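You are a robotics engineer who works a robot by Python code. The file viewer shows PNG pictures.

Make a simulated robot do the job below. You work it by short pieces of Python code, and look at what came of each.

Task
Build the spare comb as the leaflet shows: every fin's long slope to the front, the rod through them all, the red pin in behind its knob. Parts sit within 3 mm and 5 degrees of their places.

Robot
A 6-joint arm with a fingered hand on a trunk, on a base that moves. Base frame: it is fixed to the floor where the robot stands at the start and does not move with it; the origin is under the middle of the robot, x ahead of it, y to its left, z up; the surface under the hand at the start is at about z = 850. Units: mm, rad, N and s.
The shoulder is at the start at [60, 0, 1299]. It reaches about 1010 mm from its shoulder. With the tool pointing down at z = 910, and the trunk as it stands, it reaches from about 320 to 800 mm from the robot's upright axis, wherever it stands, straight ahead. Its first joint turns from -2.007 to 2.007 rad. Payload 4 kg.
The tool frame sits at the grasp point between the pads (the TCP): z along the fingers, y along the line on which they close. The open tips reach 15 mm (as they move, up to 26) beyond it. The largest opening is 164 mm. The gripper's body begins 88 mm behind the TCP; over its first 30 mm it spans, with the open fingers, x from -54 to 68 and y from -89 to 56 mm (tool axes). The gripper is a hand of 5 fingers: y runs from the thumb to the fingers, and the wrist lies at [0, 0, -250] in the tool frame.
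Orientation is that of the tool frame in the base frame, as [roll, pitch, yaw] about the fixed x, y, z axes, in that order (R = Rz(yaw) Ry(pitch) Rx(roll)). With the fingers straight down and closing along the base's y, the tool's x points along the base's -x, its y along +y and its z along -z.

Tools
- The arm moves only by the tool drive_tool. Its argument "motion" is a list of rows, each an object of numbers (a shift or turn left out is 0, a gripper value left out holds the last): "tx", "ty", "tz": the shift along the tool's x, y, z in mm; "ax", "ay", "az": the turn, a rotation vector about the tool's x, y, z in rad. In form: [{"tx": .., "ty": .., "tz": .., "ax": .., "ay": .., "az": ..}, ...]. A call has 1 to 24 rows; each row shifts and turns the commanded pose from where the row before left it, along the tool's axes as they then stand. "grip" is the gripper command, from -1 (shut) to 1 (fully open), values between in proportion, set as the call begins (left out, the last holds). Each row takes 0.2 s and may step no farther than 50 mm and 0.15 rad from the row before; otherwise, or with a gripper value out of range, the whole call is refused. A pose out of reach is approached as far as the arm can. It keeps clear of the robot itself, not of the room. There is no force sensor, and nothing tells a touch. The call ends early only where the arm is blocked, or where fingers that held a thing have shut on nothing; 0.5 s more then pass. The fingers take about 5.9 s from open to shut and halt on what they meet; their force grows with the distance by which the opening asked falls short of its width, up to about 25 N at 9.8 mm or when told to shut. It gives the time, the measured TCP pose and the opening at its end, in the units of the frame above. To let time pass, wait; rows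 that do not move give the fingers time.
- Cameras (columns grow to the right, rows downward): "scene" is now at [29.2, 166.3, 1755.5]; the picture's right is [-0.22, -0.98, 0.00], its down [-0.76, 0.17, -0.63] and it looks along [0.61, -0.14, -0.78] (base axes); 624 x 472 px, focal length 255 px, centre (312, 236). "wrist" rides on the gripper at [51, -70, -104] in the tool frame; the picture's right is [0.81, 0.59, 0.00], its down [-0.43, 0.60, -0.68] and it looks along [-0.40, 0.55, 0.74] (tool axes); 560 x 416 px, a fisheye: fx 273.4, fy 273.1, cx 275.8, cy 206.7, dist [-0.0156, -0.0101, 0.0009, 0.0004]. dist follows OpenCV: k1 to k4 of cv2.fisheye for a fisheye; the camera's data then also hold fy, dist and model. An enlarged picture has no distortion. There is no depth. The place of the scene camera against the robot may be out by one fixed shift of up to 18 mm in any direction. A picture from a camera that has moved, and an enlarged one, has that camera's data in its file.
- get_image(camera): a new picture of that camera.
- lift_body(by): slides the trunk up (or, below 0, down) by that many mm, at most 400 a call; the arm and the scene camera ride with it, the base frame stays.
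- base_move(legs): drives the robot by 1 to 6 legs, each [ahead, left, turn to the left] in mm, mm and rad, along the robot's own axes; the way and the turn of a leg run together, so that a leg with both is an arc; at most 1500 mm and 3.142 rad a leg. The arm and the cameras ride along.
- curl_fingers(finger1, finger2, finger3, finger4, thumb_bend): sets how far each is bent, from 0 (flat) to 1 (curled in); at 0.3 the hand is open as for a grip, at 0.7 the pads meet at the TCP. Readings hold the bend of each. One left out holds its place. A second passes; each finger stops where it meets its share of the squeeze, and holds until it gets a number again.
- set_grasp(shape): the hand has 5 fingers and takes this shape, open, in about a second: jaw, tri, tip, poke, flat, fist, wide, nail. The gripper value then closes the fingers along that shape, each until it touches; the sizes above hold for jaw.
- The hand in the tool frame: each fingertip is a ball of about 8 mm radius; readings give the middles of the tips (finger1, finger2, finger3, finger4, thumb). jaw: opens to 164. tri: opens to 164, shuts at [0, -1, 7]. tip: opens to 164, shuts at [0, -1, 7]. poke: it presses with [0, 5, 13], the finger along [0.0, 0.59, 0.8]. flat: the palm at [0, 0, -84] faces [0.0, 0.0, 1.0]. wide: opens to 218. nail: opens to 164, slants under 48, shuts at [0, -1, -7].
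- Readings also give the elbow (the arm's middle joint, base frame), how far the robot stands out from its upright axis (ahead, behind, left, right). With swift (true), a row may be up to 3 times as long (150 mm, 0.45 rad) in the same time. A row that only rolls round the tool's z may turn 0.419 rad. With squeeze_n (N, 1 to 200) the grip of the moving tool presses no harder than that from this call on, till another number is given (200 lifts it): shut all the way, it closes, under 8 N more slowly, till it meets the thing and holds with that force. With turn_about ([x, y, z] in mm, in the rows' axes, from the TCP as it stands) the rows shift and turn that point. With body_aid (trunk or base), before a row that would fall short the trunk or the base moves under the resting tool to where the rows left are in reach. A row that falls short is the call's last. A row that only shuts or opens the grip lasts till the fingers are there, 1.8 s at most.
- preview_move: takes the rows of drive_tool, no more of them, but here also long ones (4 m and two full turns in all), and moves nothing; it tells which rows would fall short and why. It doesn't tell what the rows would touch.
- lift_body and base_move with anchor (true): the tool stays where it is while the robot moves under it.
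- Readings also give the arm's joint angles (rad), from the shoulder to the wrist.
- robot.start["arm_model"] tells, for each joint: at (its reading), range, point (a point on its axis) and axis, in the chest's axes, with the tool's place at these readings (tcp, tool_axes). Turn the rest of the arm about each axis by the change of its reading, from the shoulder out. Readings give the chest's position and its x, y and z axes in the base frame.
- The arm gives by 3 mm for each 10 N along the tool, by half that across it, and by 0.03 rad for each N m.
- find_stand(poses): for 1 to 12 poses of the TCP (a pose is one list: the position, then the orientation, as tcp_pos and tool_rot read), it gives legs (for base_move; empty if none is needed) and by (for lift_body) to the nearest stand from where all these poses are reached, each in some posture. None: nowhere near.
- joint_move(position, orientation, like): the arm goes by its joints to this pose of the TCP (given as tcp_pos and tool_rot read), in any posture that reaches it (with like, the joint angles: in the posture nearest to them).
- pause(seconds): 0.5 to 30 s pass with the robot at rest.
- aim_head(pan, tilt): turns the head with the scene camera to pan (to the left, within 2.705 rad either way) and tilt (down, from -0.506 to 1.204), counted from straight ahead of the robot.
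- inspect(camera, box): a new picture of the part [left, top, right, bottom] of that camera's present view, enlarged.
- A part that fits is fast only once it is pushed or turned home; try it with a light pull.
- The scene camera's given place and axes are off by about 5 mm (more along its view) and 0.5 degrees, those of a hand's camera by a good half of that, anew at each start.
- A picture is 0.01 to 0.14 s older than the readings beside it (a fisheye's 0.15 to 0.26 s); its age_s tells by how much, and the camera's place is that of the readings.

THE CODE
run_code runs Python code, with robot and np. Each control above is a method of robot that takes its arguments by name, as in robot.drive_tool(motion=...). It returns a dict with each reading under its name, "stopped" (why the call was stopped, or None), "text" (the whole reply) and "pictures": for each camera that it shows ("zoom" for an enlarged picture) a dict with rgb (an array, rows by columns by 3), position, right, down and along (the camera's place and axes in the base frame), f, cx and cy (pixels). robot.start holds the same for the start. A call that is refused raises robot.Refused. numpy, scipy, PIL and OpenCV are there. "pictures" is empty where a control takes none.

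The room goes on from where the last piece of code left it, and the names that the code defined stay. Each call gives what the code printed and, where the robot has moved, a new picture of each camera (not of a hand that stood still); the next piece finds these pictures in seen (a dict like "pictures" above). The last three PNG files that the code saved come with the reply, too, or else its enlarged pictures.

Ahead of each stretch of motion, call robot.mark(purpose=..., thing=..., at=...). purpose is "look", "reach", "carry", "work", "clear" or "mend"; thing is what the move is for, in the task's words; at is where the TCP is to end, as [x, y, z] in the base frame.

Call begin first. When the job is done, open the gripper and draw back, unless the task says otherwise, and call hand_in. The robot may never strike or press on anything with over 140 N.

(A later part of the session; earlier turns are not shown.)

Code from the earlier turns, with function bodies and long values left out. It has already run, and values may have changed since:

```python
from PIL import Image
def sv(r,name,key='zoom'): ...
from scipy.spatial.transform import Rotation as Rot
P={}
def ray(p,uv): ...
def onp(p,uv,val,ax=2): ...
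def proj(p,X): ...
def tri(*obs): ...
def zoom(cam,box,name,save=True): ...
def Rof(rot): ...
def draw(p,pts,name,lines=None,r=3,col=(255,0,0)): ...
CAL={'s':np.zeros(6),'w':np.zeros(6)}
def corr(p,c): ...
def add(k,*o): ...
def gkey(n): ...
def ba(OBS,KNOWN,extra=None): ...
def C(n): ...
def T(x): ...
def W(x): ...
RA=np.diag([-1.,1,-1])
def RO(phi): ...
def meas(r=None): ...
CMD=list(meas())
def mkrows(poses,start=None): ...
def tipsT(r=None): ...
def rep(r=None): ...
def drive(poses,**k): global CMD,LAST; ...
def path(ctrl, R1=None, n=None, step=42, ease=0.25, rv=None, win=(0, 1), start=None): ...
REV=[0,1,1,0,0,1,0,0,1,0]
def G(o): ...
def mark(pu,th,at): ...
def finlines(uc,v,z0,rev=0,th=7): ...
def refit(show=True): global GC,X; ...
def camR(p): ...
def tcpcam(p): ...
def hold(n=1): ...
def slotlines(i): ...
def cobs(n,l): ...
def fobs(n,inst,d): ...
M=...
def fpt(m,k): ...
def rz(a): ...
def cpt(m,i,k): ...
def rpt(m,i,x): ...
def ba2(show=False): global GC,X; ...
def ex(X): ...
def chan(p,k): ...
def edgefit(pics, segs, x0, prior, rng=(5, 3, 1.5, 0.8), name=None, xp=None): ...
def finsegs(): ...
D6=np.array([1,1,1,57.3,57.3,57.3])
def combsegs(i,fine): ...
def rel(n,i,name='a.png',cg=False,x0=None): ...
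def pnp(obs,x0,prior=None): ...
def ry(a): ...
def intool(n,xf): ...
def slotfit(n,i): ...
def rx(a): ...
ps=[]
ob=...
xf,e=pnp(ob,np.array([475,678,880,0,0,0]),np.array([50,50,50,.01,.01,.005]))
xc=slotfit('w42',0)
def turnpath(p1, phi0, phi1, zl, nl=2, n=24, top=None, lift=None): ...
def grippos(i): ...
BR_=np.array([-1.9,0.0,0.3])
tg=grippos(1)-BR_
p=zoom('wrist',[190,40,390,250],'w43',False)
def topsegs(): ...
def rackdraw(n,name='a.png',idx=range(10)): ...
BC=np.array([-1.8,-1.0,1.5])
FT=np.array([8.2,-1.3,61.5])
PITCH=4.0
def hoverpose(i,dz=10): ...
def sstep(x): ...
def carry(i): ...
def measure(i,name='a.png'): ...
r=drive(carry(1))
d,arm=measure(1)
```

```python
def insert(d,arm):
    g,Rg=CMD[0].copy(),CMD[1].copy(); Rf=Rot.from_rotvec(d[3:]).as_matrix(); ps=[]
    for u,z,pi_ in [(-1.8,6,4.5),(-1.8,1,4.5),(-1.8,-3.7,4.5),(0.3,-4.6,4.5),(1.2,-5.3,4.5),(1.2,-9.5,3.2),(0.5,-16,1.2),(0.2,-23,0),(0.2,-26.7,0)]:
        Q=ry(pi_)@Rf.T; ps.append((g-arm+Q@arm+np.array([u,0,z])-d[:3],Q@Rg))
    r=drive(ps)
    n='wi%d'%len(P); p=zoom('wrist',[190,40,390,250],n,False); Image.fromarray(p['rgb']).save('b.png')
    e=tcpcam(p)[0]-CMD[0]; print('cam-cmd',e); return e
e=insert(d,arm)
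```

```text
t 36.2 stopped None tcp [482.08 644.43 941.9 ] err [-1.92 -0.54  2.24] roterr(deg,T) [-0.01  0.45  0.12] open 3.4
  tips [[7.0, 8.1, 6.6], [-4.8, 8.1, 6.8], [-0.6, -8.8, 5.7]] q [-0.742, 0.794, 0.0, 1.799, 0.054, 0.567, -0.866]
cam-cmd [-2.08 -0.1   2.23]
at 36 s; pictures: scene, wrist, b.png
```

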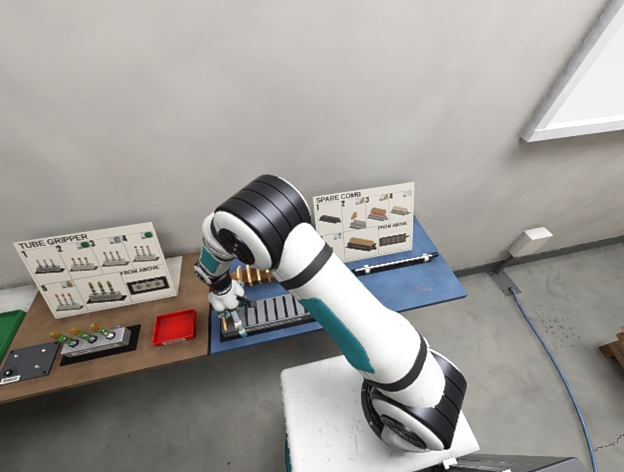

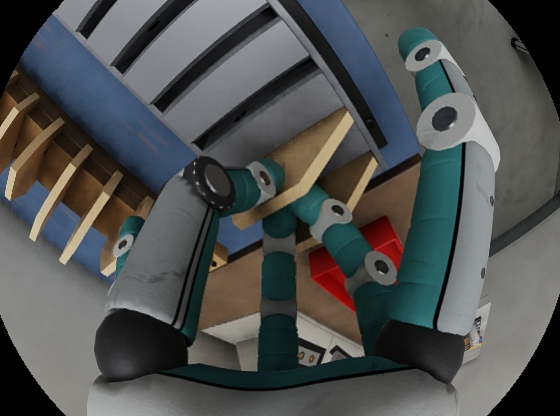

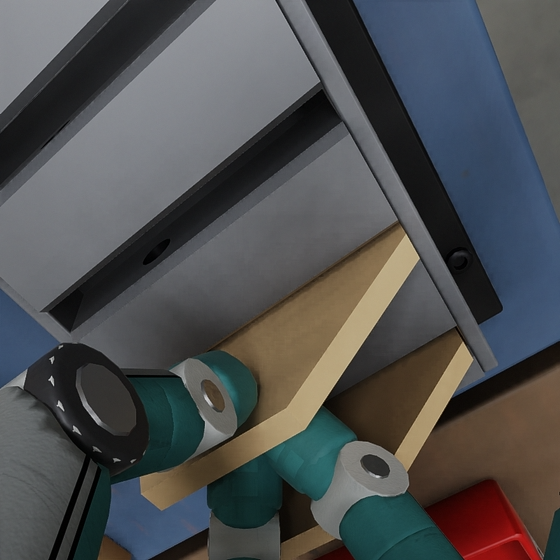

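```python
def grippos(i): return rpt(M,i,[7,1.2,M['H']-9.5+5.5])
FT=np.array([6.0,-1.5,61.3]); BC=np.array([-2.0,0.3,1.2]); BR_=np.array([-1.6,0.0,0.5])
def release(i,op=19):
    mark('clear','fin %d'%(i+1),CMD[0]+[0,0,30]); return drive(hold(1),grip=G(op))
def reach(i):
    tg=grippos(i)-BR_; mark('reach','fin %d'%(i+1),tg); g=CMD[0].copy()
    if REV[i]:
        r=drive(turnpath(tg+[0,0,28],0,np.pi,30)); assert not r['stopped']
        r=drive(path([tg],n=3))
    else:
        ps=[(g+[0,0,z],CMD[1]) for z in (6,20)]
        ps+=path([g+[0,0,58],tg+[0,0,75],tg+[0,0,24]],RO(0),n=8,ease=0.08,start=ps[-1])
        ps+=[(tg+[0,0,z],RO(0)) for z in (13,4,0)]
        r=drive(ps)
    assert not r['stopped'] and abs(meas()[0][2]-CMD[0][2])<2.5
def pinch():
    r=drive(hold(1),grip=-1); f=np.array(r['fingertips']); gap=(f[1,1]+f[2,1])/2-f[4,1]; print('gap',gap); assert 15<gap<23
release(1); reach(2); pinch()
r=drive(carry(2)); d,arm=measure(2)
```

```text
t 37.7 stopped None tcp [482.37 643.57 941.8 ] err [-1.63 -1.4   2.14] roterr(deg,T) [-0.24  0.34  0.24] open 19.0
  tips [[11.1, 13.8, 6.9], [-10.2, 11.2, 5.9], [-0.6, -18.1, 6.8]] q [-0.742, 0.794, 0.0, 1.799, 0.054, 0.567, -0.866]
t 43.0 stopped None tcp [637.22 624.33 961.1 ] err [-1.42  1.13  1.45] roterr(deg,T) [-0.09  0.17 -0.09] open 18.5
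  tips [[11.1, 13.8, 6.9], [-11.0, 13.7, 7.4], [-0.6, -18.1, 6.8]] q [-0.564, 0.965, 0.0, 1.379, 0.002, 0.798, 2.126]
t 44.0 stopped None tcp [636.2  623.42 932.4 ] err [-2.43  0.23  0.75] roterr(deg,T) [-0.15  0.11  0.14] open 18.5
  tips [[11.1, 13.8, 6.9], [-11.0, 13.7, 7.4], [-0.6, -18.1, 6.8]] q [-0.564, 1.019, 0.0, 1.361, 0.002, 0.761, 2.124]
t 45.5 stopped None tcp [636.11 623.38 932.3 ] err [-2.52  0.18  0.65] roterr(deg,T) [-0.15  0.11  0.14] open 5.1
  tips [[5.4, 9.1, 5.7], [-6.4, 8.4, 5.8], [-0.1, -8.3, 6.1]] q [-0.564, 1.019, 0.0, 1.361, 0.002, 0.761, 2.124]
gap 17.05
t 50.7 stopped None tcp [481.33 612.28 977.7 ] err [-1.94  0.83  1.84] roterr(deg,T) [0.09 0.41 0.1 ] open 5.1
  tips [[6.7, 8.0, 6.1], [-5.1, 7.9, 5.2], [-0.1, -8.3, 6.1]] q [-0.684, 0.693, 0.0, 1.866, 0.084, 0.639, -0.962]
cam-cmd [-2.75 -0.86  0.96] fin in tool [ 6.95 -0.74 59.98] (86, 0.13, 1.0) | slot (86, 0.18, 1.0) [-0.2  -0.66 -0.55]
fin-slot [-3.86  0.35 11.78 -0.2   4.37 -0.77]
at 51 s; pictures: scene, wrist, a.png
```

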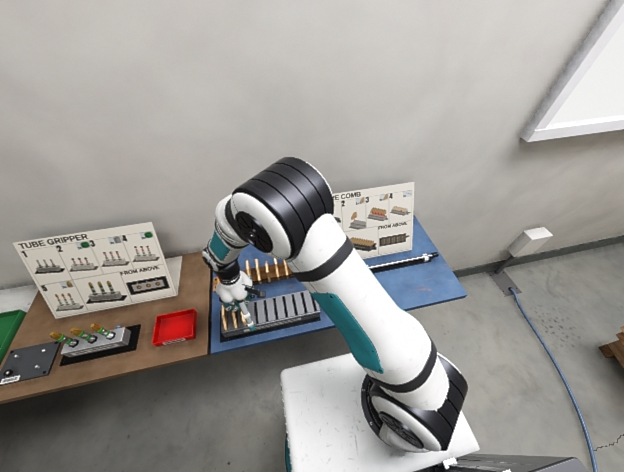

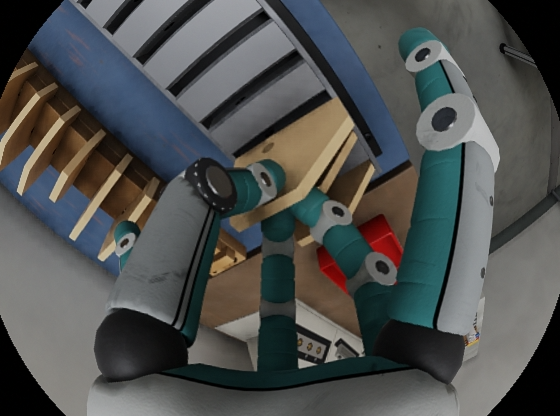

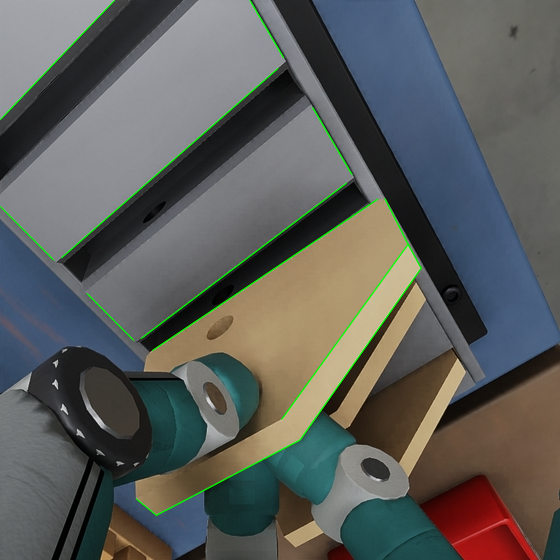

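```python
def okins(e): assert abs(e[0]+2)<2.5 and e[2]<4,'not home'
e=insert(d,arm); okins(e)
def grippos(i): return rpt(M,i,[7,1.2 if REV[i] else 1.9,M['H']-9.5+5.5])
release(2,17); reach(3)
zoom('wrist',[190,40,390,250],'w50',False); rackdraw('w50','c.png',[3,4]); print(tcpcam(P['w50'])[0]-CMD[0])
```

```text
t 53.0 stopped None tcp [481.95 610.92 940.9 ] err [-0.82 -0.1   2.81] roterr(deg,T) [-0.08  0.02 -0.15] open 5.2
  tips [[6.7, 8.0, 6.1], [-5.1, 7.9, 5.2], [-0.1, -8.3, 6.1]] q [-0.709, 0.749, 0.0, 1.901, 0.0, 0.483, -0.88]
cam-cmd [-2.07 -0.07  3.57]
t 54.5 stopped None tcp [480.18 610.22 940.8 ] err [-2.59 -0.8   2.71] roterr(deg,T) [-0.08  0.14 -0.15] open 18.2
  tips [[8.8, 13.6, 5.4], [-10.0, 10.8, 5.7], [0.0, -16.0, 6.3]] q [-0.707, 0.75, 0.0, 1.904, 0.0, 0.482, -0.881]
t 57.4 stopped None tcp [649.86 590.08 933.7 ] err [-2.59 -0.1   2.05] roterr(deg,T) [0.21 0.11 0.16] open 17.0
  tips [[9.5, 14.5, 6.3], [-10.7, 14.0, 6.5], [0.5, -16.9, 5.9]] q [-0.506, 1.007, 0.0, 1.384, 0.005, 0.75, -1.079]
[-2.18 -0.29  1.31]
at 57 s; pictures: scene, wrist, b.png, c.png
```

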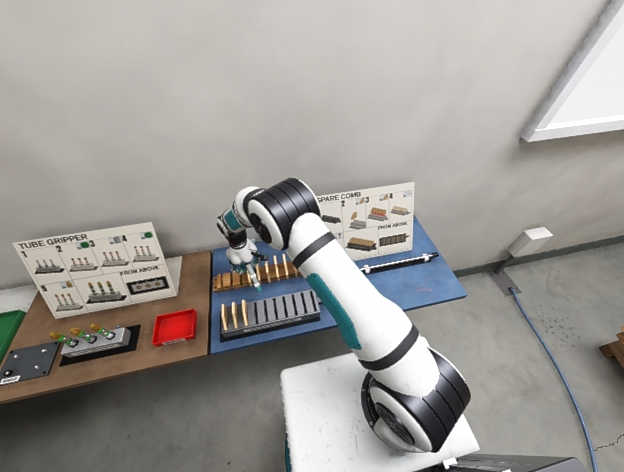

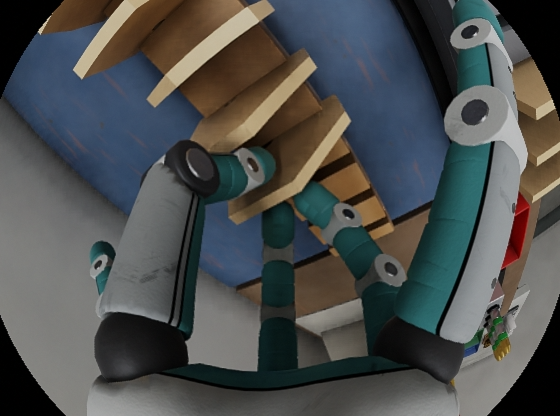

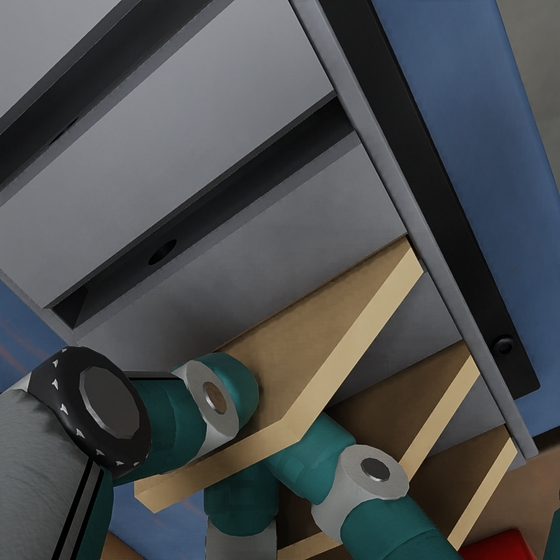

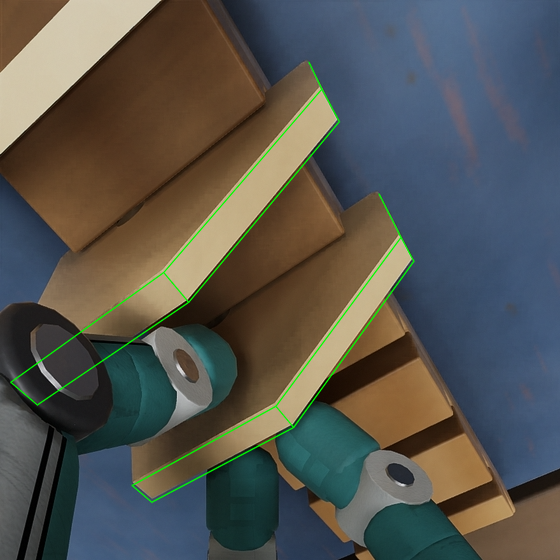

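```python
BR_=np.array([-2.0,0.1,1.2]); BC=np.array([-2.2,0.1,1.6])
pinch(); r=drive(carry(3)); d,arm=measure(3)
```

```text
t 58.9 stopped None tcp [649.73 590.13 934.  ] err [-2.72 -0.05  2.35] roterr(deg,T) [0.21 0.11 0.16] open 3.5
  tips [[6.0, 7.1, 7.5], [-6.5, 6.8, 6.3], [-0.7, -8.7, 6.7]] q [-0.506, 1.005, 0.0, 1.384, 0.005, 0.75, -1.077]
gap 15.649999999999999
t 61.7 stopped None tcp [480.49 577.68 977.7 ] err [-2.9   0.29  2.24] roterr(deg,T) [ 0.03 -0.05  0.1 ] open 3.5
  tips [[6.0, 7.1, 7.5], [-6.3, 7.8, 6.9], [-0.7, -8.7, 6.7]] q [-0.634, 0.656, 0.0, 1.943, 0.075, 0.599, -1.009]
cam-cmd [-1.35 -0.42  1.85] fin in tool [ 5.81 -1.83 61.6 ] (86, 0.16, 1.0) | slot (84, 0.22, 1.0) [ 0.7  -0.57  0.32]
fin-slot [-1.58 -0.24  9.61 -0.18  3.37  0.11]
at 62 s; pictures: scene, wrist, a.png
```

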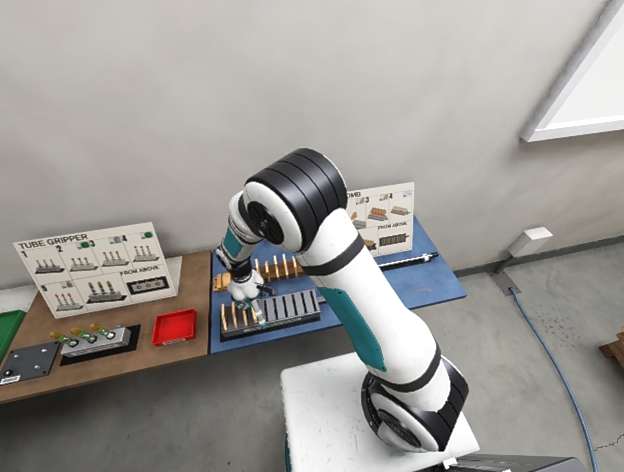

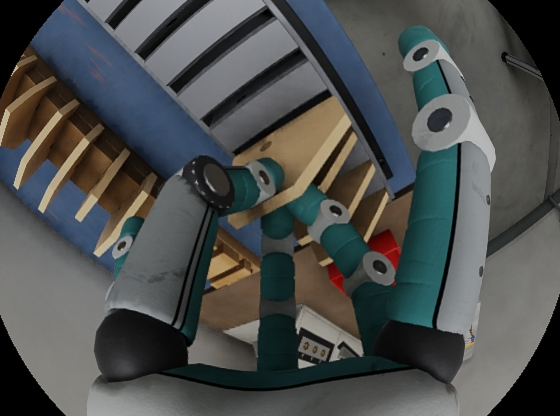

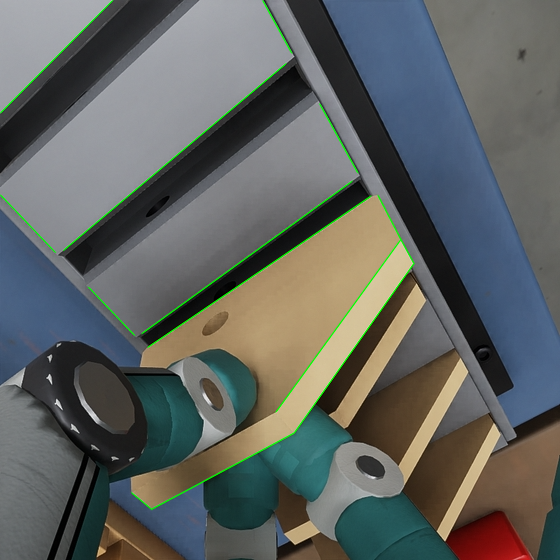

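```python
def reach(i):
    tg=grippos(i)-BR_; mark('reach','fin %d'%(i+1),tg); g=CMD[0].copy()
    if REV[i]:
        r=drive(turnpath(tg+[0,0,28],0,np.pi,30)); assert not r['stopped']
        r=drive(path([tg],n=3))
    else:
        ps=[(g+[0,0,z],CMD[1]) for z in (6,20)]
        ps+=path([g+[0,0,58],tg+[0,0,75],tg+[0,0,24]],RO(0),n=8,ease=0.08,start=ps[-1])
        ps+=[(tg+[0,0,z],RO(0)) for z in (13,4,0)]
        r=drive(ps)
    assert not r['stopped'] and abs(meas()[0][2]-CMD[0][2]-1.5)<2.3
def pinch():
    r=drive(hold(1),grip=-1); f=np.array(r['fingertips']); gap=(f[1,1]+f[2,1])/2-f[4,1]; print('gap',gap); assert 14.5<gap<23
e=insert(d,arm); okins(e)
release(3,17); reach(4); pinch(); r=drive(carry(4)); d,arm=measure(4)
```

```text
t 64.0 stopped None tcp [479.13 577.27 943.7 ] err [-2.43 -0.14  4.06] roterr(deg,T) [0.08 0.17 0.27] open 3.9
  tips [[6.4, 8.3, 7.3], [-6.5, 7.9, 6.6], [-0.7, -8.7, 6.7]] q [-0.648, 0.716, 0.0, 1.967, 0.031, 0.464, -0.962]
cam-cmd [-0.75 -1.97  2.15]
t 65.5 stopped None tcp [479.69 576.54 941.9 ] err [-1.87 -0.87  2.26] roterr(deg,T) [0.08 0.29 0.27] open 16.3
  tips [[9.9, 14.5, 6.8], [-9.0, 12.8, 6.0], [-0.4, -16.4, 7.2]] q [-0.648, 0.717, 0.0, 1.967, 0.03, 0.464, -0.958]
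t 68.4 stopped None tcp [652.08 554.57 931.1 ] err [-0.57  0.52  0.15] roterr(deg,T) [0.02 0.17 0.05] open 15.5
  tips [[9.9, 14.5, 6.8], [-9.7, 13.8, 7.8], [-0.2, -16.3, 6.8]] q [-0.454, 0.981, 0.0, 1.445, 0.003, 0.716, -1.129]
t 69.7 stopped None tcp [651.86 554.57 931.2 ] err [-0.79  0.53  0.25] roterr(deg,T) [0.02 0.17 0.05] open 4.4
  tips [[5.5, 8.0, 6.4], [-5.0, 7.6, 6.9], [-0.1, -9.2, 6.2]] q [-0.454, 0.981, 0.0, 1.447, 0.003, 0.716, -1.129]
gap 17.0
t 72.8 stopped None tcp [482.14 542.45 977.2 ] err [-1.18 -0.66  1.74] roterr(deg,T) [-0.03  0.18  0.05] open 4.3
  tips [[5.5, 8.0, 6.4], [-5.3, 8.1, 6.0], [-0.1, -9.2, 6.2]] q [-0.571, 0.627, 0.0, 2.005, 0.077, 0.569, -1.075]
cam-cmd [-0.78 -0.21  1.09] fin in tool [ 9.14 -1.53 58.26] (86, 0.17, 1.0) | slot (86, 0.25, 1.0) [1.87 0.57 0.4 ]
fin-slot [-5.49 -0.78 12.36 -0.47  4.33  0.71]
at 73 s; pictures: scene, wrist, b.png, a.png
```

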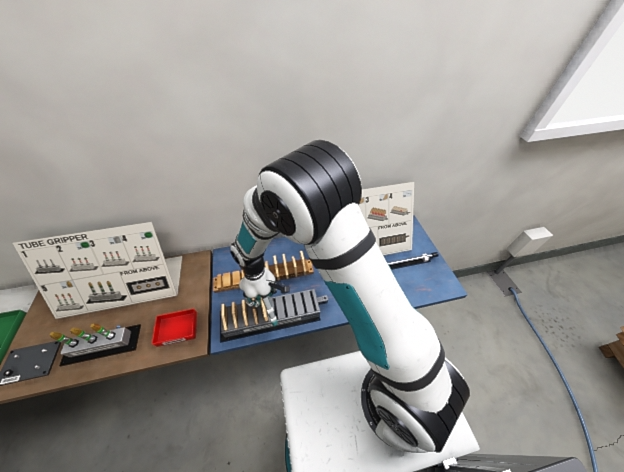

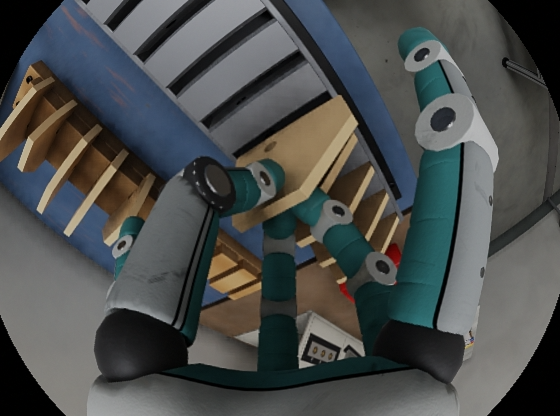

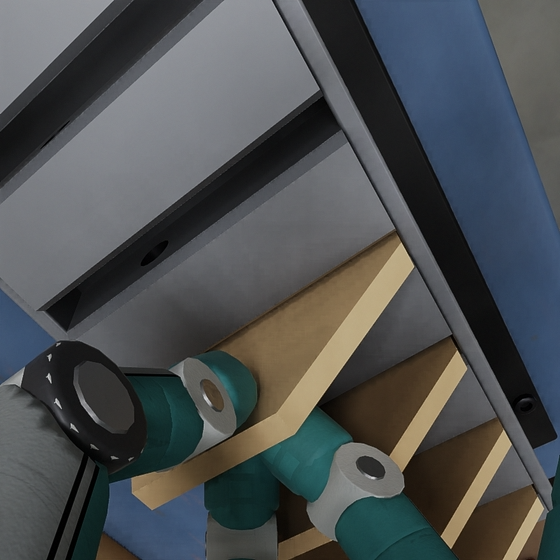

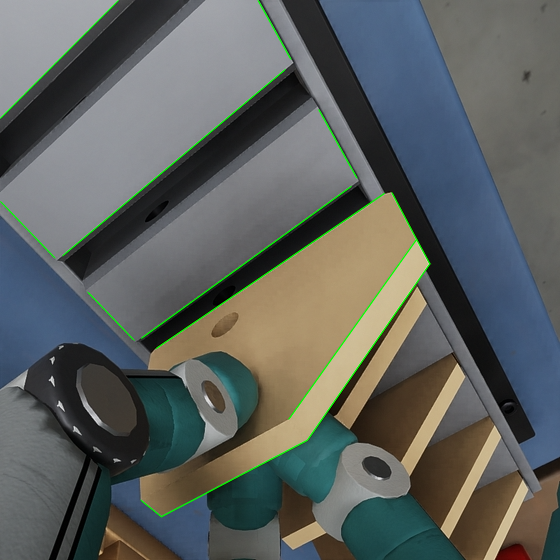

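```python
e=insert(d,arm); okins(e)
BR_=np.array([-1.6,0.1,0.7]); FT=np.array([6.6,-1.5,60.6])
release(4,17); reach(5); pinch(); r=drive(carry(5)); d,arm=measure(5)
```

```text
t 75.0 stopped None tcp [483.12 543.67 938.1 ] err [-1.53  0.39  0.85] roterr(deg,T) [0.17 0.15 0.11] open 5.1
  tips [[7.0, 7.4, 5.4], [-5.3, 8.1, 6.0], [-0.1, -9.2, 6.2]] q [-0.588, 0.693, 0.0, 2.033, 0.017, 0.405, -0.997]
cam-cmd [-1.73  0.1   2.25]
t 76.5 stopped None tcp [482.14 542.45 939.4 ] err [-2.51 -0.83  2.15] roterr(deg,T) [0.17 0.15 0.23] open 18.7
  tips [[10.4, 12.9, 6.0], [-9.0, 11.3, 4.5], [-0.5, -15.5, 6.0]] q [-0.588, 0.693, 0.0, 2.037, 0.019, 0.403, -1.0]
t 81.7 stopped None tcp [635.73 516.14 961.3 ] err [-2.31  1.15  1.85] roterr(deg,T) [-0.21  0.11 -0.2 ] open 17.8
  tips [[10.1, 14.2, 6.5], [-9.7, 14.8, 6.2], [0.4, -16.6, 7.0]] q [-0.407, 0.855, 0.0, 1.6, -0.002, 0.689, 1.976]
t 82.6 stopped None tcp [637.35 516.44 932.6 ] err [-0.69  1.46  1.15] roterr(deg,T) [-0.26  0.17  0.02] open 17.8
  tips [[10.1, 14.2, 6.5], [-9.7, 14.8, 6.2], [0.4, -16.6, 7.0]] q [-0.408, 0.918, 0.0, 1.573, -0.003, 0.654, 1.974]
t 84.1 stopped None tcp [637.16 516.36 932.6 ] err [-0.87  1.38  1.15] roterr(deg,T) [-0.26  0.17  0.02] open 3.9
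  tips [[5.3, 7.8, 7.6], [-5.8, 7.9, 6.4], [0.1, -8.3, 5.9]] q [-0.408, 0.916, 0.0, 1.573, -0.003, 0.654, 1.974]
gap 16.15
t 89.4 stopped None tcp [482.68 509.14 975.3 ] err [-1.11  0.31  0.58] roterr(deg,T) [-0.15  0.3   0.  ] open 3.5
  tips [[5.3, 7.8, 7.6], [-5.8, 7.9, 6.4], [0.1, -8.3, 5.9]] q [-0.511, 0.604, 0.0, 2.059, 0.07, 0.543, -1.126]
cam-cmd [-1.44  1.4  -0.04] fin in tool [ 4.91 -1.27 60.85] (86, 0.21, 1.0) | slot (84, 0.1, 1.0) [ 2.55  0.75 -0.3 ]
fin-slot [-2.41  0.73  8.34  0.04  3.3  -0.12]
at 89 s; pictures: scene, wrist, b.png, a.png
```

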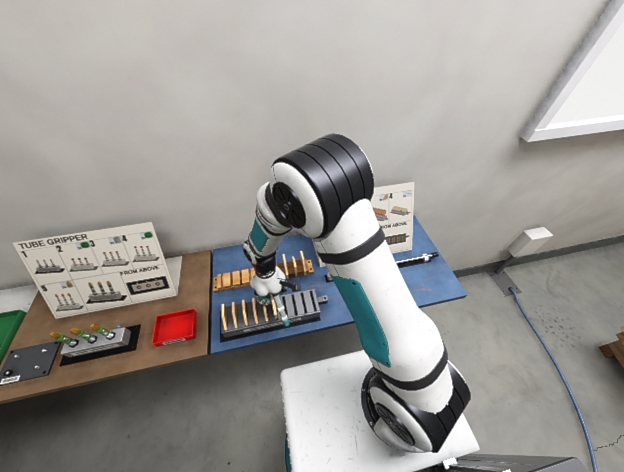

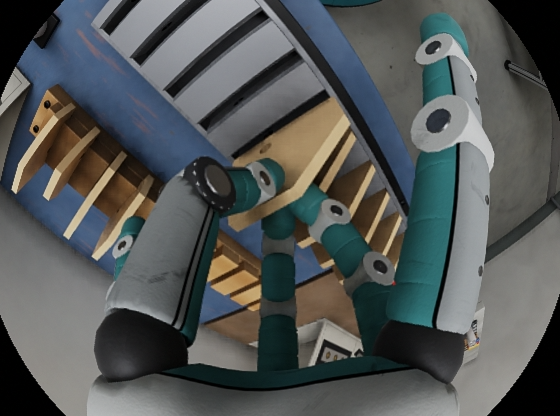

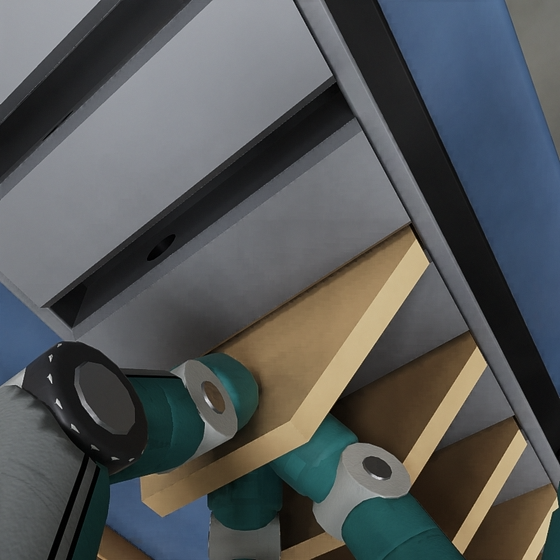

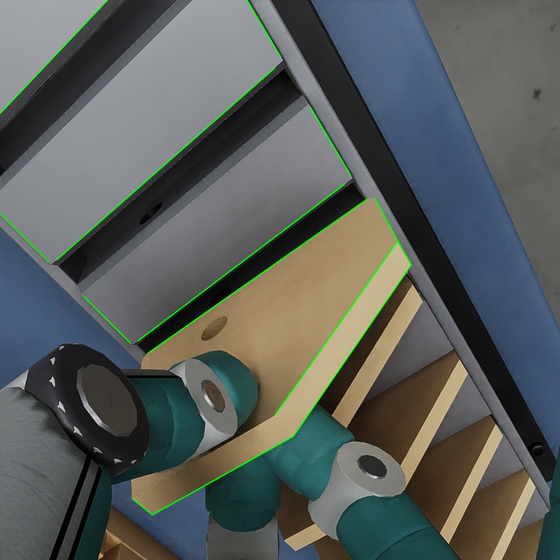

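```python
e=insert(d,arm); okins(e)
BC=np.array([-2.9,0.1,1.0])
release(5,17); reach(6); pinch(); r=drive(carry(6)); d,arm=measure(6)
```

```text
t 91.5 stopped None tcp [480.24 508.24 942.8 ] err [-2.68  0.08  2.68] roterr(deg,T) [-0.05  0.04  0.05] open 3.7
  tips [[5.3, 7.8, 7.6], [-5.8, 7.9, 6.4], [0.1, -8.3, 5.9]] q [-0.525, 0.665, 0.0, 2.084, 0.017, 0.403, -1.072]
cam-cmd [-2.38 -0.4   2.69]
t 93.0 stopped None tcp [480.42 507.11 943.4 ] err [-2.49 -1.05  3.28] roterr(deg,T) [-0.05  0.1   0.22] open 16.6
  tips [[10.5, 14.2, 6.9], [-9.0, 13.4, 6.1], [0.1, -16.2, 6.5]] q [-0.525, 0.665, 0.0, 2.084, 0.014, 0.403, -1.07]
t 95.9 stopped None tcp [650.21 484.82 933.2 ] err [-1.64  2.86  1.75] roterr(deg,T) [-0.15  0.52  0.05] open 16.3
  tips [[10.5, 14.2, 6.9], [-9.7, 14.8, 6.9], [-0.2, -16.9, 6.7]] q [-0.346, 0.92, 0.0, 1.567, 0.003, 0.66, -1.236]
t 97.4 stopped None tcp [650.16 484.69 933.4 ] err [-1.69  2.73  1.95] roterr(deg,T) [-0.15  0.52  0.05] open 3.9
  tips [[6.4, 8.0, 5.9], [-5.9, 8.7, 5.8], [-0.1, -8.7, 6.3]] q [-0.346, 0.918, 0.0, 1.569, 0.002, 0.66, -1.236]
gap 17.049999999999997
t 100.3 stopped None tcp [481.91 475.11 978.6 ] err [-2.51  0.55  3.28] roterr(deg,T) [ 0.09  0.07 -0.02] open 3.8
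  tips [[6.4, 8.0, 5.9], [-5.9, 8.7, 5.8], [-0.1, -8.7, 6.3]] q [-0.44, 0.572, 0.0, 2.11, 0.063, 0.524, -1.192]
cam-cmd [-1.47 -0.6   1.58] fin in tool [ 5.41 -1.73 60.77] (86, 0.12, 1.0) | slot (83, 0.23, 1.0) [ 1.03 -0.26 -0.11]
fin-slot [-0.65 -0.68 10.47 -1.03  3.03  0.22]
at 100 s; pictures: scene, wrist, b.png, a.png
```

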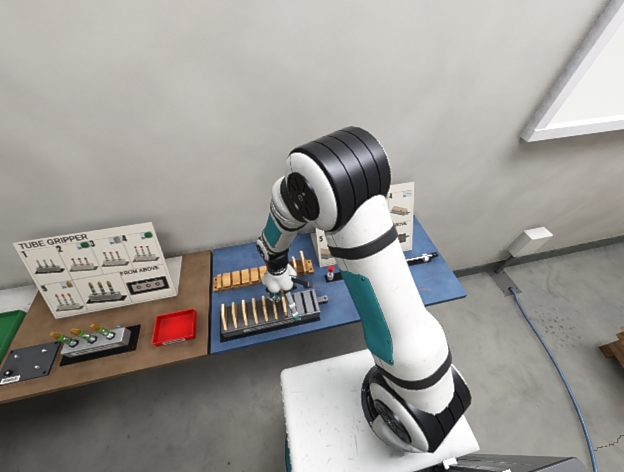

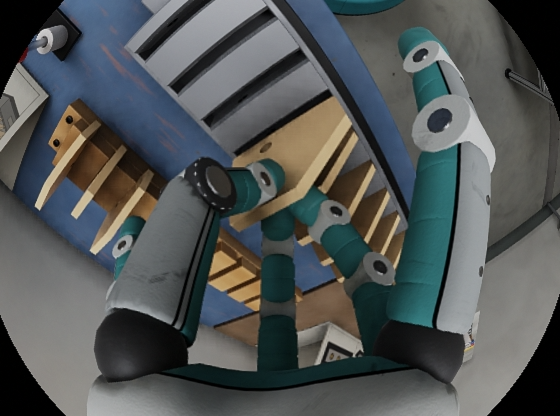

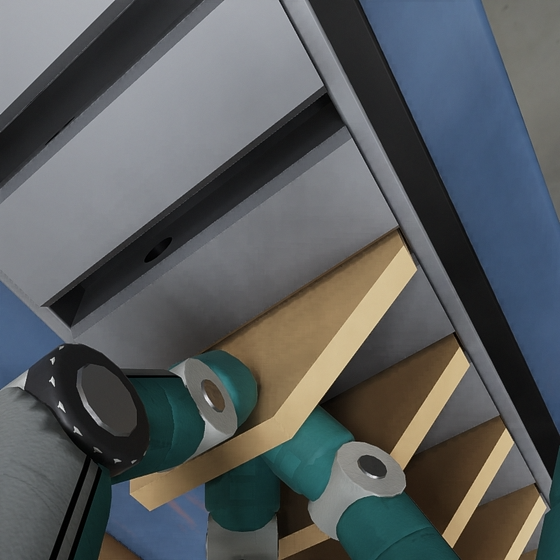

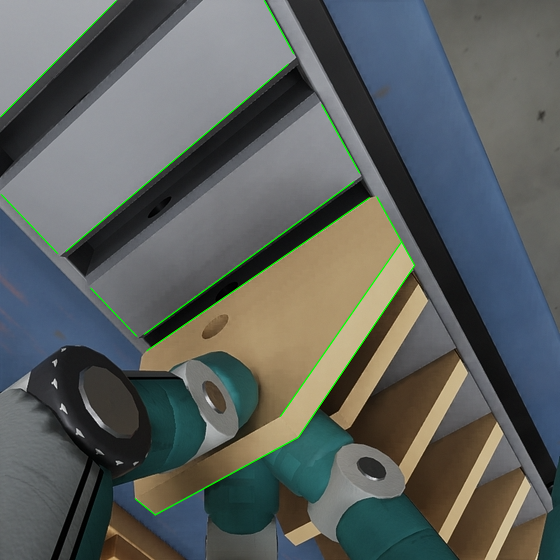

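```python
zoom('wrist',[0,0,130,150],'w60',False)
e=insert(d,arm); okins(e)
release(6,17); reach(7); pinch()
zoom('wrist',[0,0,280,260],'w61',False)
r=drive(carry(7)); d,arm=measure(7)
Image.fromarray(P['w61']['rgb']).save('c.png')
```

```text
t 102.5 stopped None tcp [480.12 475.17 942.9 ] err [-1.95  1.05  4.29] roterr(deg,T) [-0.03  0.35  0.11] open 3.9
  tips [[6.4, 8.0, 5.9], [-5.9, 8.7, 5.8], [-0.1, -8.7, 6.3]] q [-0.445, 0.648, 0.0, 2.133, 0.073, 0.375, -1.201]
cam-cmd [-1.93  0.17  3.14]
t 104.0 stopped None tcp [480.45 474.22 941.6 ] err [-1.63  0.1   2.99] roterr(deg,T) [0.03 0.46 0.05] open 18.1
  tips [[10.1, 13.6, 5.6], [-9.1, 11.5, 5.2], [0.7, -16.8, 6.6]] q [-0.443, 0.648, 0.0, 2.135, 0.075, 0.374, -1.203]
t 107.3 stopped None tcp [649.42 447.49 934.3 ] err [-2.24  1.56  2.85] roterr(deg,T) [-0.03  0.17 -0.01] open 16.8
  tips [[10.1, 13.6, 5.6], [-9.8, 14.9, 6.5], [0.7, -16.8, 6.6]] q [-0.284, 0.895, 0.0, 1.618, 0.003, 0.63, -1.297]
t 108.8 stopped None tcp [649.33 447.67 934.  ] err [-2.32  1.74  2.55] roterr(deg,T) [-0.03  0.17 -0.01] open 5.2
  tips [[5.8, 7.8, 6.4], [-6.6, 7.3, 6.0], [0.5, -8.5, 5.9]] q [-0.284, 0.895, 0.0, 1.618, 0.003, 0.63, -1.297]
gap 16.05
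t 111.7 stopped None tcp [482.6  441.98 976.5 ] err [-1.75  1.69  1.18] roterr(deg,T) [-0.15  0.18  0.  ] open 5.1
  tips [[5.8, 7.8, 6.4], [-6.6, 7.3, 6.0], [0.5, -8.5, 5.9]] q [-0.368, 0.557, 0.0, 2.15, 0.054, 0.503, -1.255]
cam-cmd [-2.15  0.75  1.07] fin in tool [ 6.16 -2.16 61.03] (86, 0.11, 1.0) | slot (83, 0.15, 1.0) [0.27 0.43 0.9 ]
fin-slot [-1.33 -0.44  8.75 -0.96  3.4  -0.05]
at 112 s; pictures: scene, wrist, b.png, a.png, c.png
```

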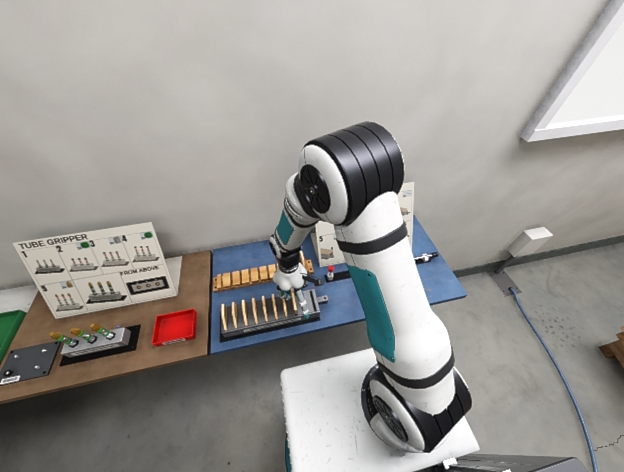

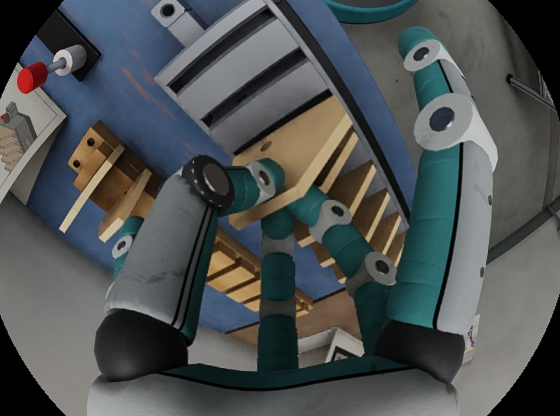

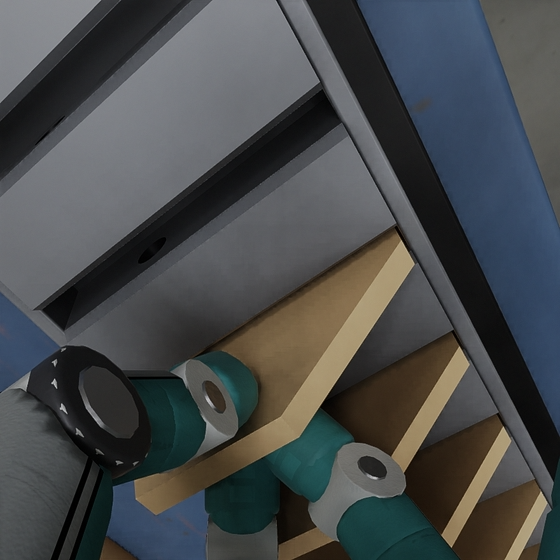

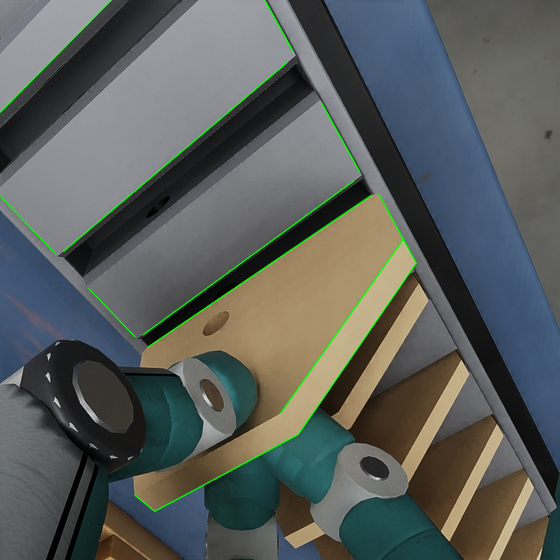

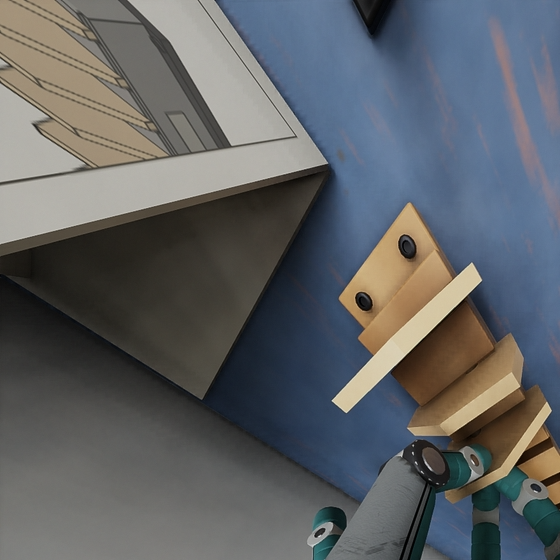

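```python
zoom('wrist',[5,25,105,115],'w62',False); zoom('wrist',[135,0,215,70],'w63',False)
e=insert(d,arm); okins(e)
BR_=np.array([-1.7,0.7,1.0])
release(7,17); reach(8); pinch(); r=drive(carry(8)); d,arm=measure(8)
```

```text
t 113.8 stopped None tcp [480.28 440.8  942.1 ] err [-2.    1.09  1.68] roterr(deg,T) [ 0.11  0.43 -0.1 ] open 4.7
  tips [[5.8, 7.8, 6.4], [-5.4, 7.8, 5.5], [0.5, -8.5, 5.9]] q [-0.372, 0.625, 0.0, 2.178, 0.066, 0.346, -1.269]
cam-cmd [-1.77  0.18  2.2 ]
t 115.3 stopped None tcp [480.13 440.41 942.6 ] err [-2.14  0.69  2.18] roterr(deg,T) [ 0.11  0.43 -0.22] open 18.1
  tips [[10.3, 12.6, 6.5], [-9.3, 11.3, 5.8], [0.3, -17.9, 5.3]] q [-0.372, 0.625, 0.0, 2.18, 0.066, 0.344, -1.269]
t 120.8 stopped None tcp [636.44 408.41 960.7 ] err [-1.1   2.14  1.55] roterr(deg,T) [-0.21  0.23 -0.03] open 18.0
  tips [[10.3, 12.6, 6.5], [-10.1, 13.2, 6.0], [0.3, -17.9, 5.3]] q [-0.223, 0.796, 0.0, 1.724, 0.0, 0.623, 1.789]
t 121.6 stopped None tcp [637.57 408.82 931.5 ] err [0.04 2.55 0.35] roterr(deg,T) [-0.21  0.23  0.08] open 18.0
  tips [[10.3, 12.6, 6.5], [-10.1, 13.2, 6.0], [0.3, -17.9, 5.3]] q [-0.225, 0.857, 0.0, 1.703, 0.0, 0.583, 1.787]
t 123.1 stopped None tcp [637.17 408.74 931.5 ] err [-0.37  2.47  0.35] roterr(deg,T) [-0.21  0.23  0.08] open 5.6
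  tips [[4.3, 6.9, 5.9], [-6.3, 6.9, 7.0], [0.6, -10.2, 5.2]] q [-0.225, 0.857, 0.0, 1.705, 0.0, 0.581, 1.789]
gap 17.1
t 128.4 stopped None tcp [483.12 406.57 976.  ] err [-1.15  0.55  0.68] roterr(deg,T) [0.09 0.13 0.1 ] open 4.6
  tips [[4.3, 6.9, 5.9], [-5.8, 8.4, 6.7], [0.1, -8.6, 4.3]] q [-0.29, 0.543, 0.0, 2.183, 0.049, 0.483, -1.335]
cam-cmd [-0.79 -0.39  1.61] fin in tool [ 5.22 -2.92 58.95] (86, 0.2, 1.0) | slot (67, 0.05, 1.0) [1.24 0.25 2.18]
fin-slot [ 0.34 -2.04  9.97 -1.16  3.1   0.24]
at 128 s; pictures: scene, wrist, b.png, a.png
```

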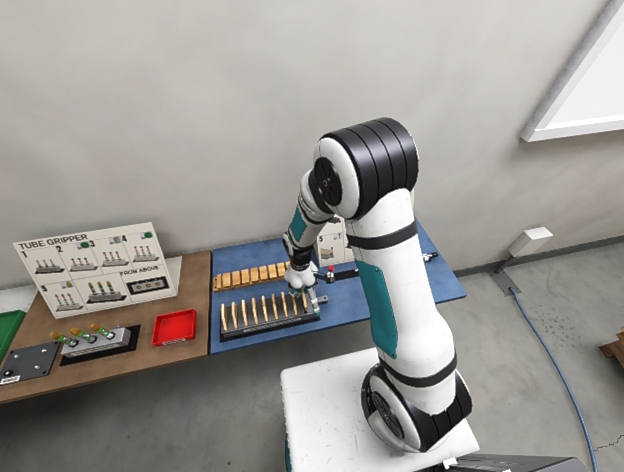

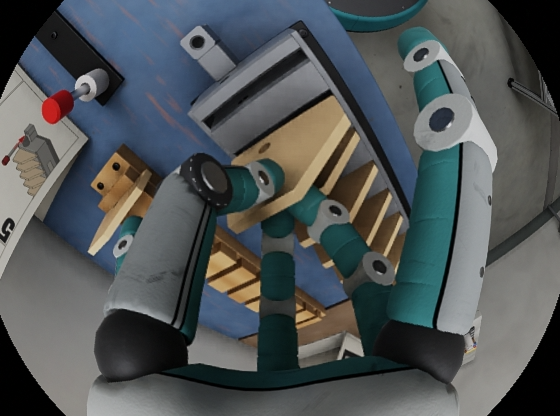

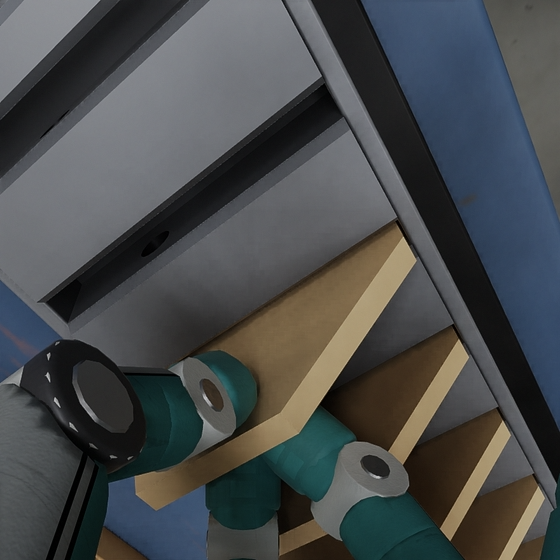

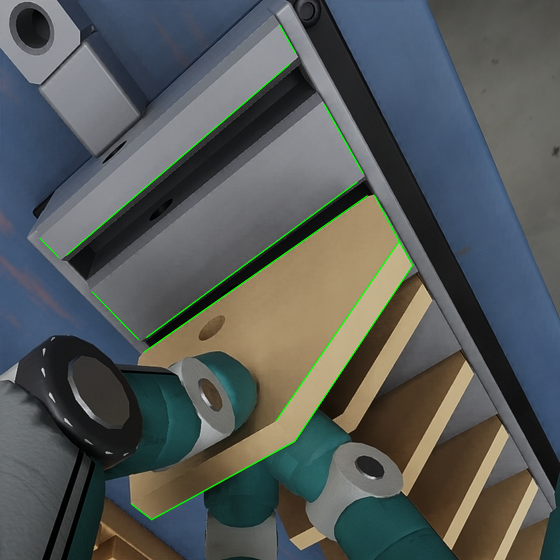

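```python
zoom('wrist',[30,50,120,135],'w64',False); zoom('wrist',[170,15,255,100],'w65',False)
e=insert(d,arm); okins(e)
BR_=np.array([-1.3,1.3,1.0])
release(8,19); reach(9); pinch()
zoom('wrist',[60,0,260,120],'w66',False)
r=drive(carry(9)); d,arm=measure(9)
```

```text
t 131.5 stopped None tcp [478.65 407.93 939.9 ] err [-2.32  1.09  0.79] roterr(deg,T) [-0.04  0.3   0.07] open 4.7
  tips [[4.3, 6.9, 5.9], [-5.8, 8.4, 6.7], [0.1, -8.6, 4.3]] q [-0.293, 0.618, 0.0, 2.211, 0.079, 0.328, -1.354]
cam-cmd [-2.27  0.24  0.29]
t 133.0 stopped None tcp [478.05 406.11 939.3 ] err [-2.92 -0.72  0.19] roterr(deg,T) [ 0.07  0.47 -0.05] open 21.0
  tips [[10.3, 13.9, 5.4], [-9.1, 9.6, 2.3], [0.3, -18.4, 6.2]] q [-0.29, 0.62, 0.0, 2.213, 0.086, 0.326, -1.365]
t 136.1 stopped None tcp [649.74 375.12 931.8 ] err [-1.21  2.47  0.65] roterr(deg,T) [0.15 0.23 0.22] open 20.2
  tips [[10.3, 13.9, 5.4], [-10.2, 13.7, 6.4], [0.3, -18.4, 6.2]] q [-0.159, 0.871, 0.0, 1.677, 0.007, 0.593, -1.428]
t 137.6 stopped None tcp [649.11 373.62 930.6 ] err [-1.84  0.97 -0.55] roterr(deg,T) [ 0.21  0.29 -0.07] open 6.1
  tips [[6.0, 7.6, 6.4], [-5.6, 8.8, 5.4], [0.3, -9.2, 6.2]] q [-0.159, 0.871, 0.0, 1.679, 0.007, 0.593, -1.428]
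gap 17.4
t 140.3 stopped None tcp [482.4  375.31 977.1 ] err [-1.8   3.57  1.78] roterr(deg,T) [0.09 0.13 0.16] open 6.1
  tips [[6.0, 7.6, 6.4], [-5.6, 8.8, 5.4], [-0.4, -9.2, 5.1]] q [-0.215, 0.529, 0.0, 2.211, 0.04, 0.469, -1.398]
cam-cmd [-2.05  3.87  1.11] fin in tool [ 5.62 -2.01 58.33] (86, 0.14, 1.0) | slot (32, 0.02, 1.0) [-0.87  2.    0.19]
fin-slot [ 0.79  1.43 12.12 -0.72  3.03  0.24]
at 140 s; pictures: scene, wrist, b.png, a.png
```

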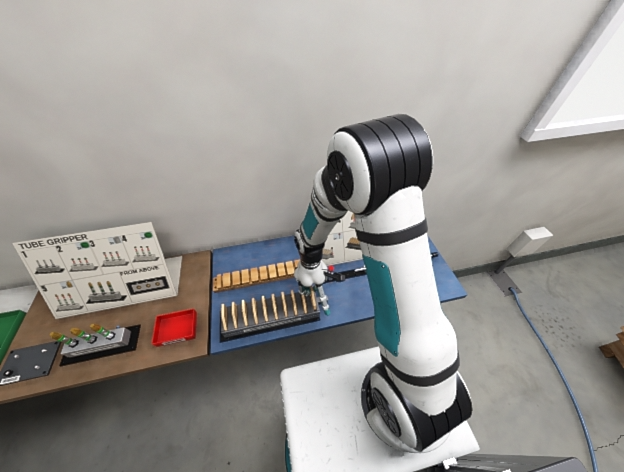

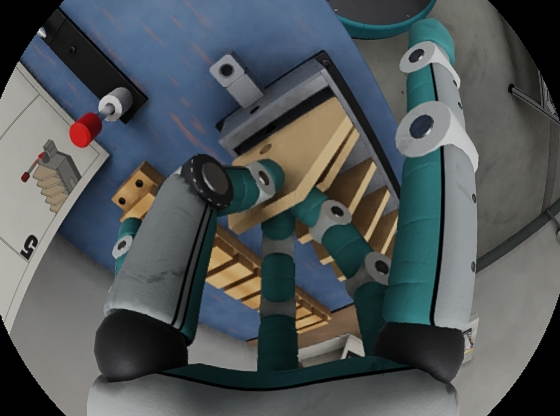

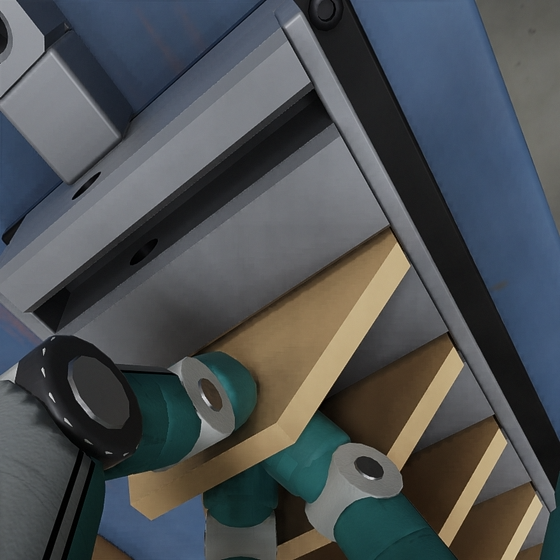

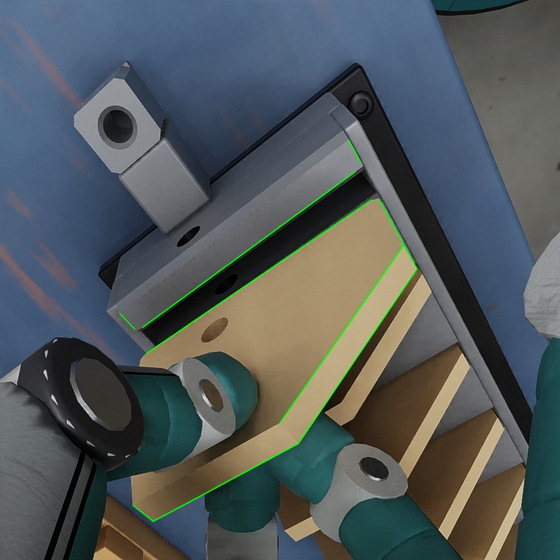

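```python
zoom('wrist',[290,45,375,130],'w67')
p=zoom('wrist',[200,100,280,180],'w68',False); Image.fromarray(np.clip(p['rgb'].astype(float)*1.7,0,255).astype(np.uint8)).save('c.png')
zoom('wrist',[200,45,280,125],'w69')
zoom('wrist',[60,75,150,160],'w70',False)
```

```text
at 140 s; pictures: w67.png, c.png, w69.png
```

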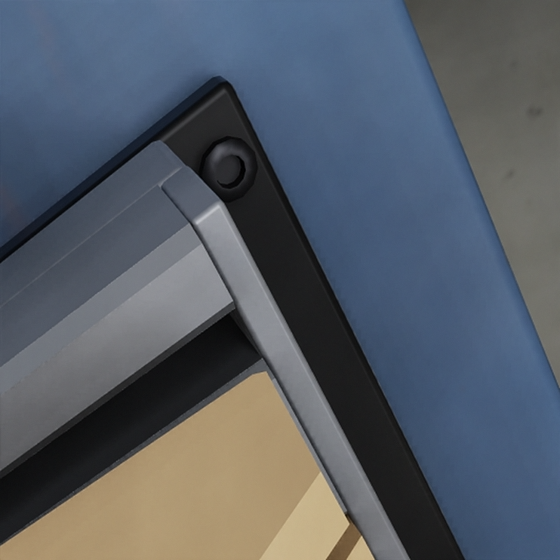

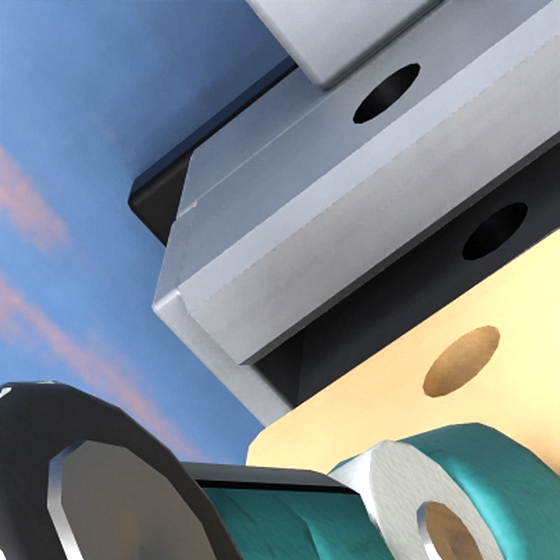

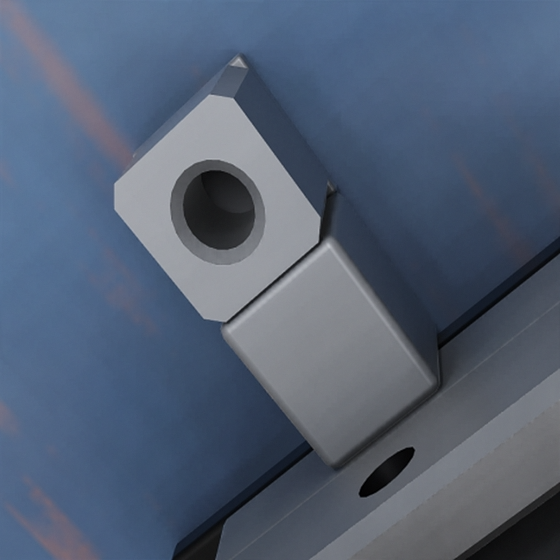

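```python
o=cpt(M,9,'MM');hl=M['chl'];cw=M['ccw']
ob=[('w67',(235,301),np.array([-hl,-cw,0])),('w68',(241,365),np.array([hl,-cw,0])),('w67',(204,241),np.array([-hl,-13.9,0])),('w68',(187,313),np.array([hl,-13.9,0]))]
xc,e=pnp(ob,np.r_[o,0,0,M['cyaw']],np.array([5,5,1.5,.0007,.0007,.003]));print(xc[:3]-o,xc[3:]*57.3,e)
dm=d.copy(); dm[:3]+=np.array([-0.87,2,0.19])-(xc[:3]-o); print(dm*D6)
```

```text
[-1.19  1.9   0.98] [-0.    0.   -0.19] [ 0.01 -1.45 -1.89  0.56 -0.1   1.1   1.91 -0.31 -0.24  0.38  0.65 -0.01  0.05 -0.37]
[ 1.11  1.53 11.33 -0.72  3.03  0.24]
at 140 s; pictures: none, as the robot has not moved
```

```python
dm=(d+dm)/2; dm[1]=1.1
e=insert(dm,arm); okins(e)
zoom('wrist',[160,20,280,130],'w71',False)
release(9,19)
zoom('wrist',[200,80,440,320],'w72')
zoom('scene',[212,280,335,345],'s72')
```

```text
t 142.4 stopped None tcp [480.15 370.87 938.8 ] err [-0.23  0.99  1.45] roterr(deg,T) [-0.01  0.12  0.2 ] open 5.8
  tips [[6.0, 7.6, 6.4], [-5.6, 8.8, 5.4], [0.8, -9.4, 5.0]] q [-0.208, 0.613, 0.0, 2.234, 0.059, 0.314, -1.428]
cam-cmd [-0.3   1.28  0.94]
t 143.9 stopped None tcp [477.78 369.56 937.8 ] err [-2.6  -0.31  0.45] roterr(deg,T) [0.17 0.35 0.14] open 19.6
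  tips [[10.4, 13.3, 5.4], [-9.4, 10.6, 4.2], [0.0, -17.4, 6.8]] q [-0.204, 0.616, 0.0, 2.236, 0.066, 0.309, -1.436]
at 144 s; pictures: scene, wrist, b.png, w72.png, s72.png
```

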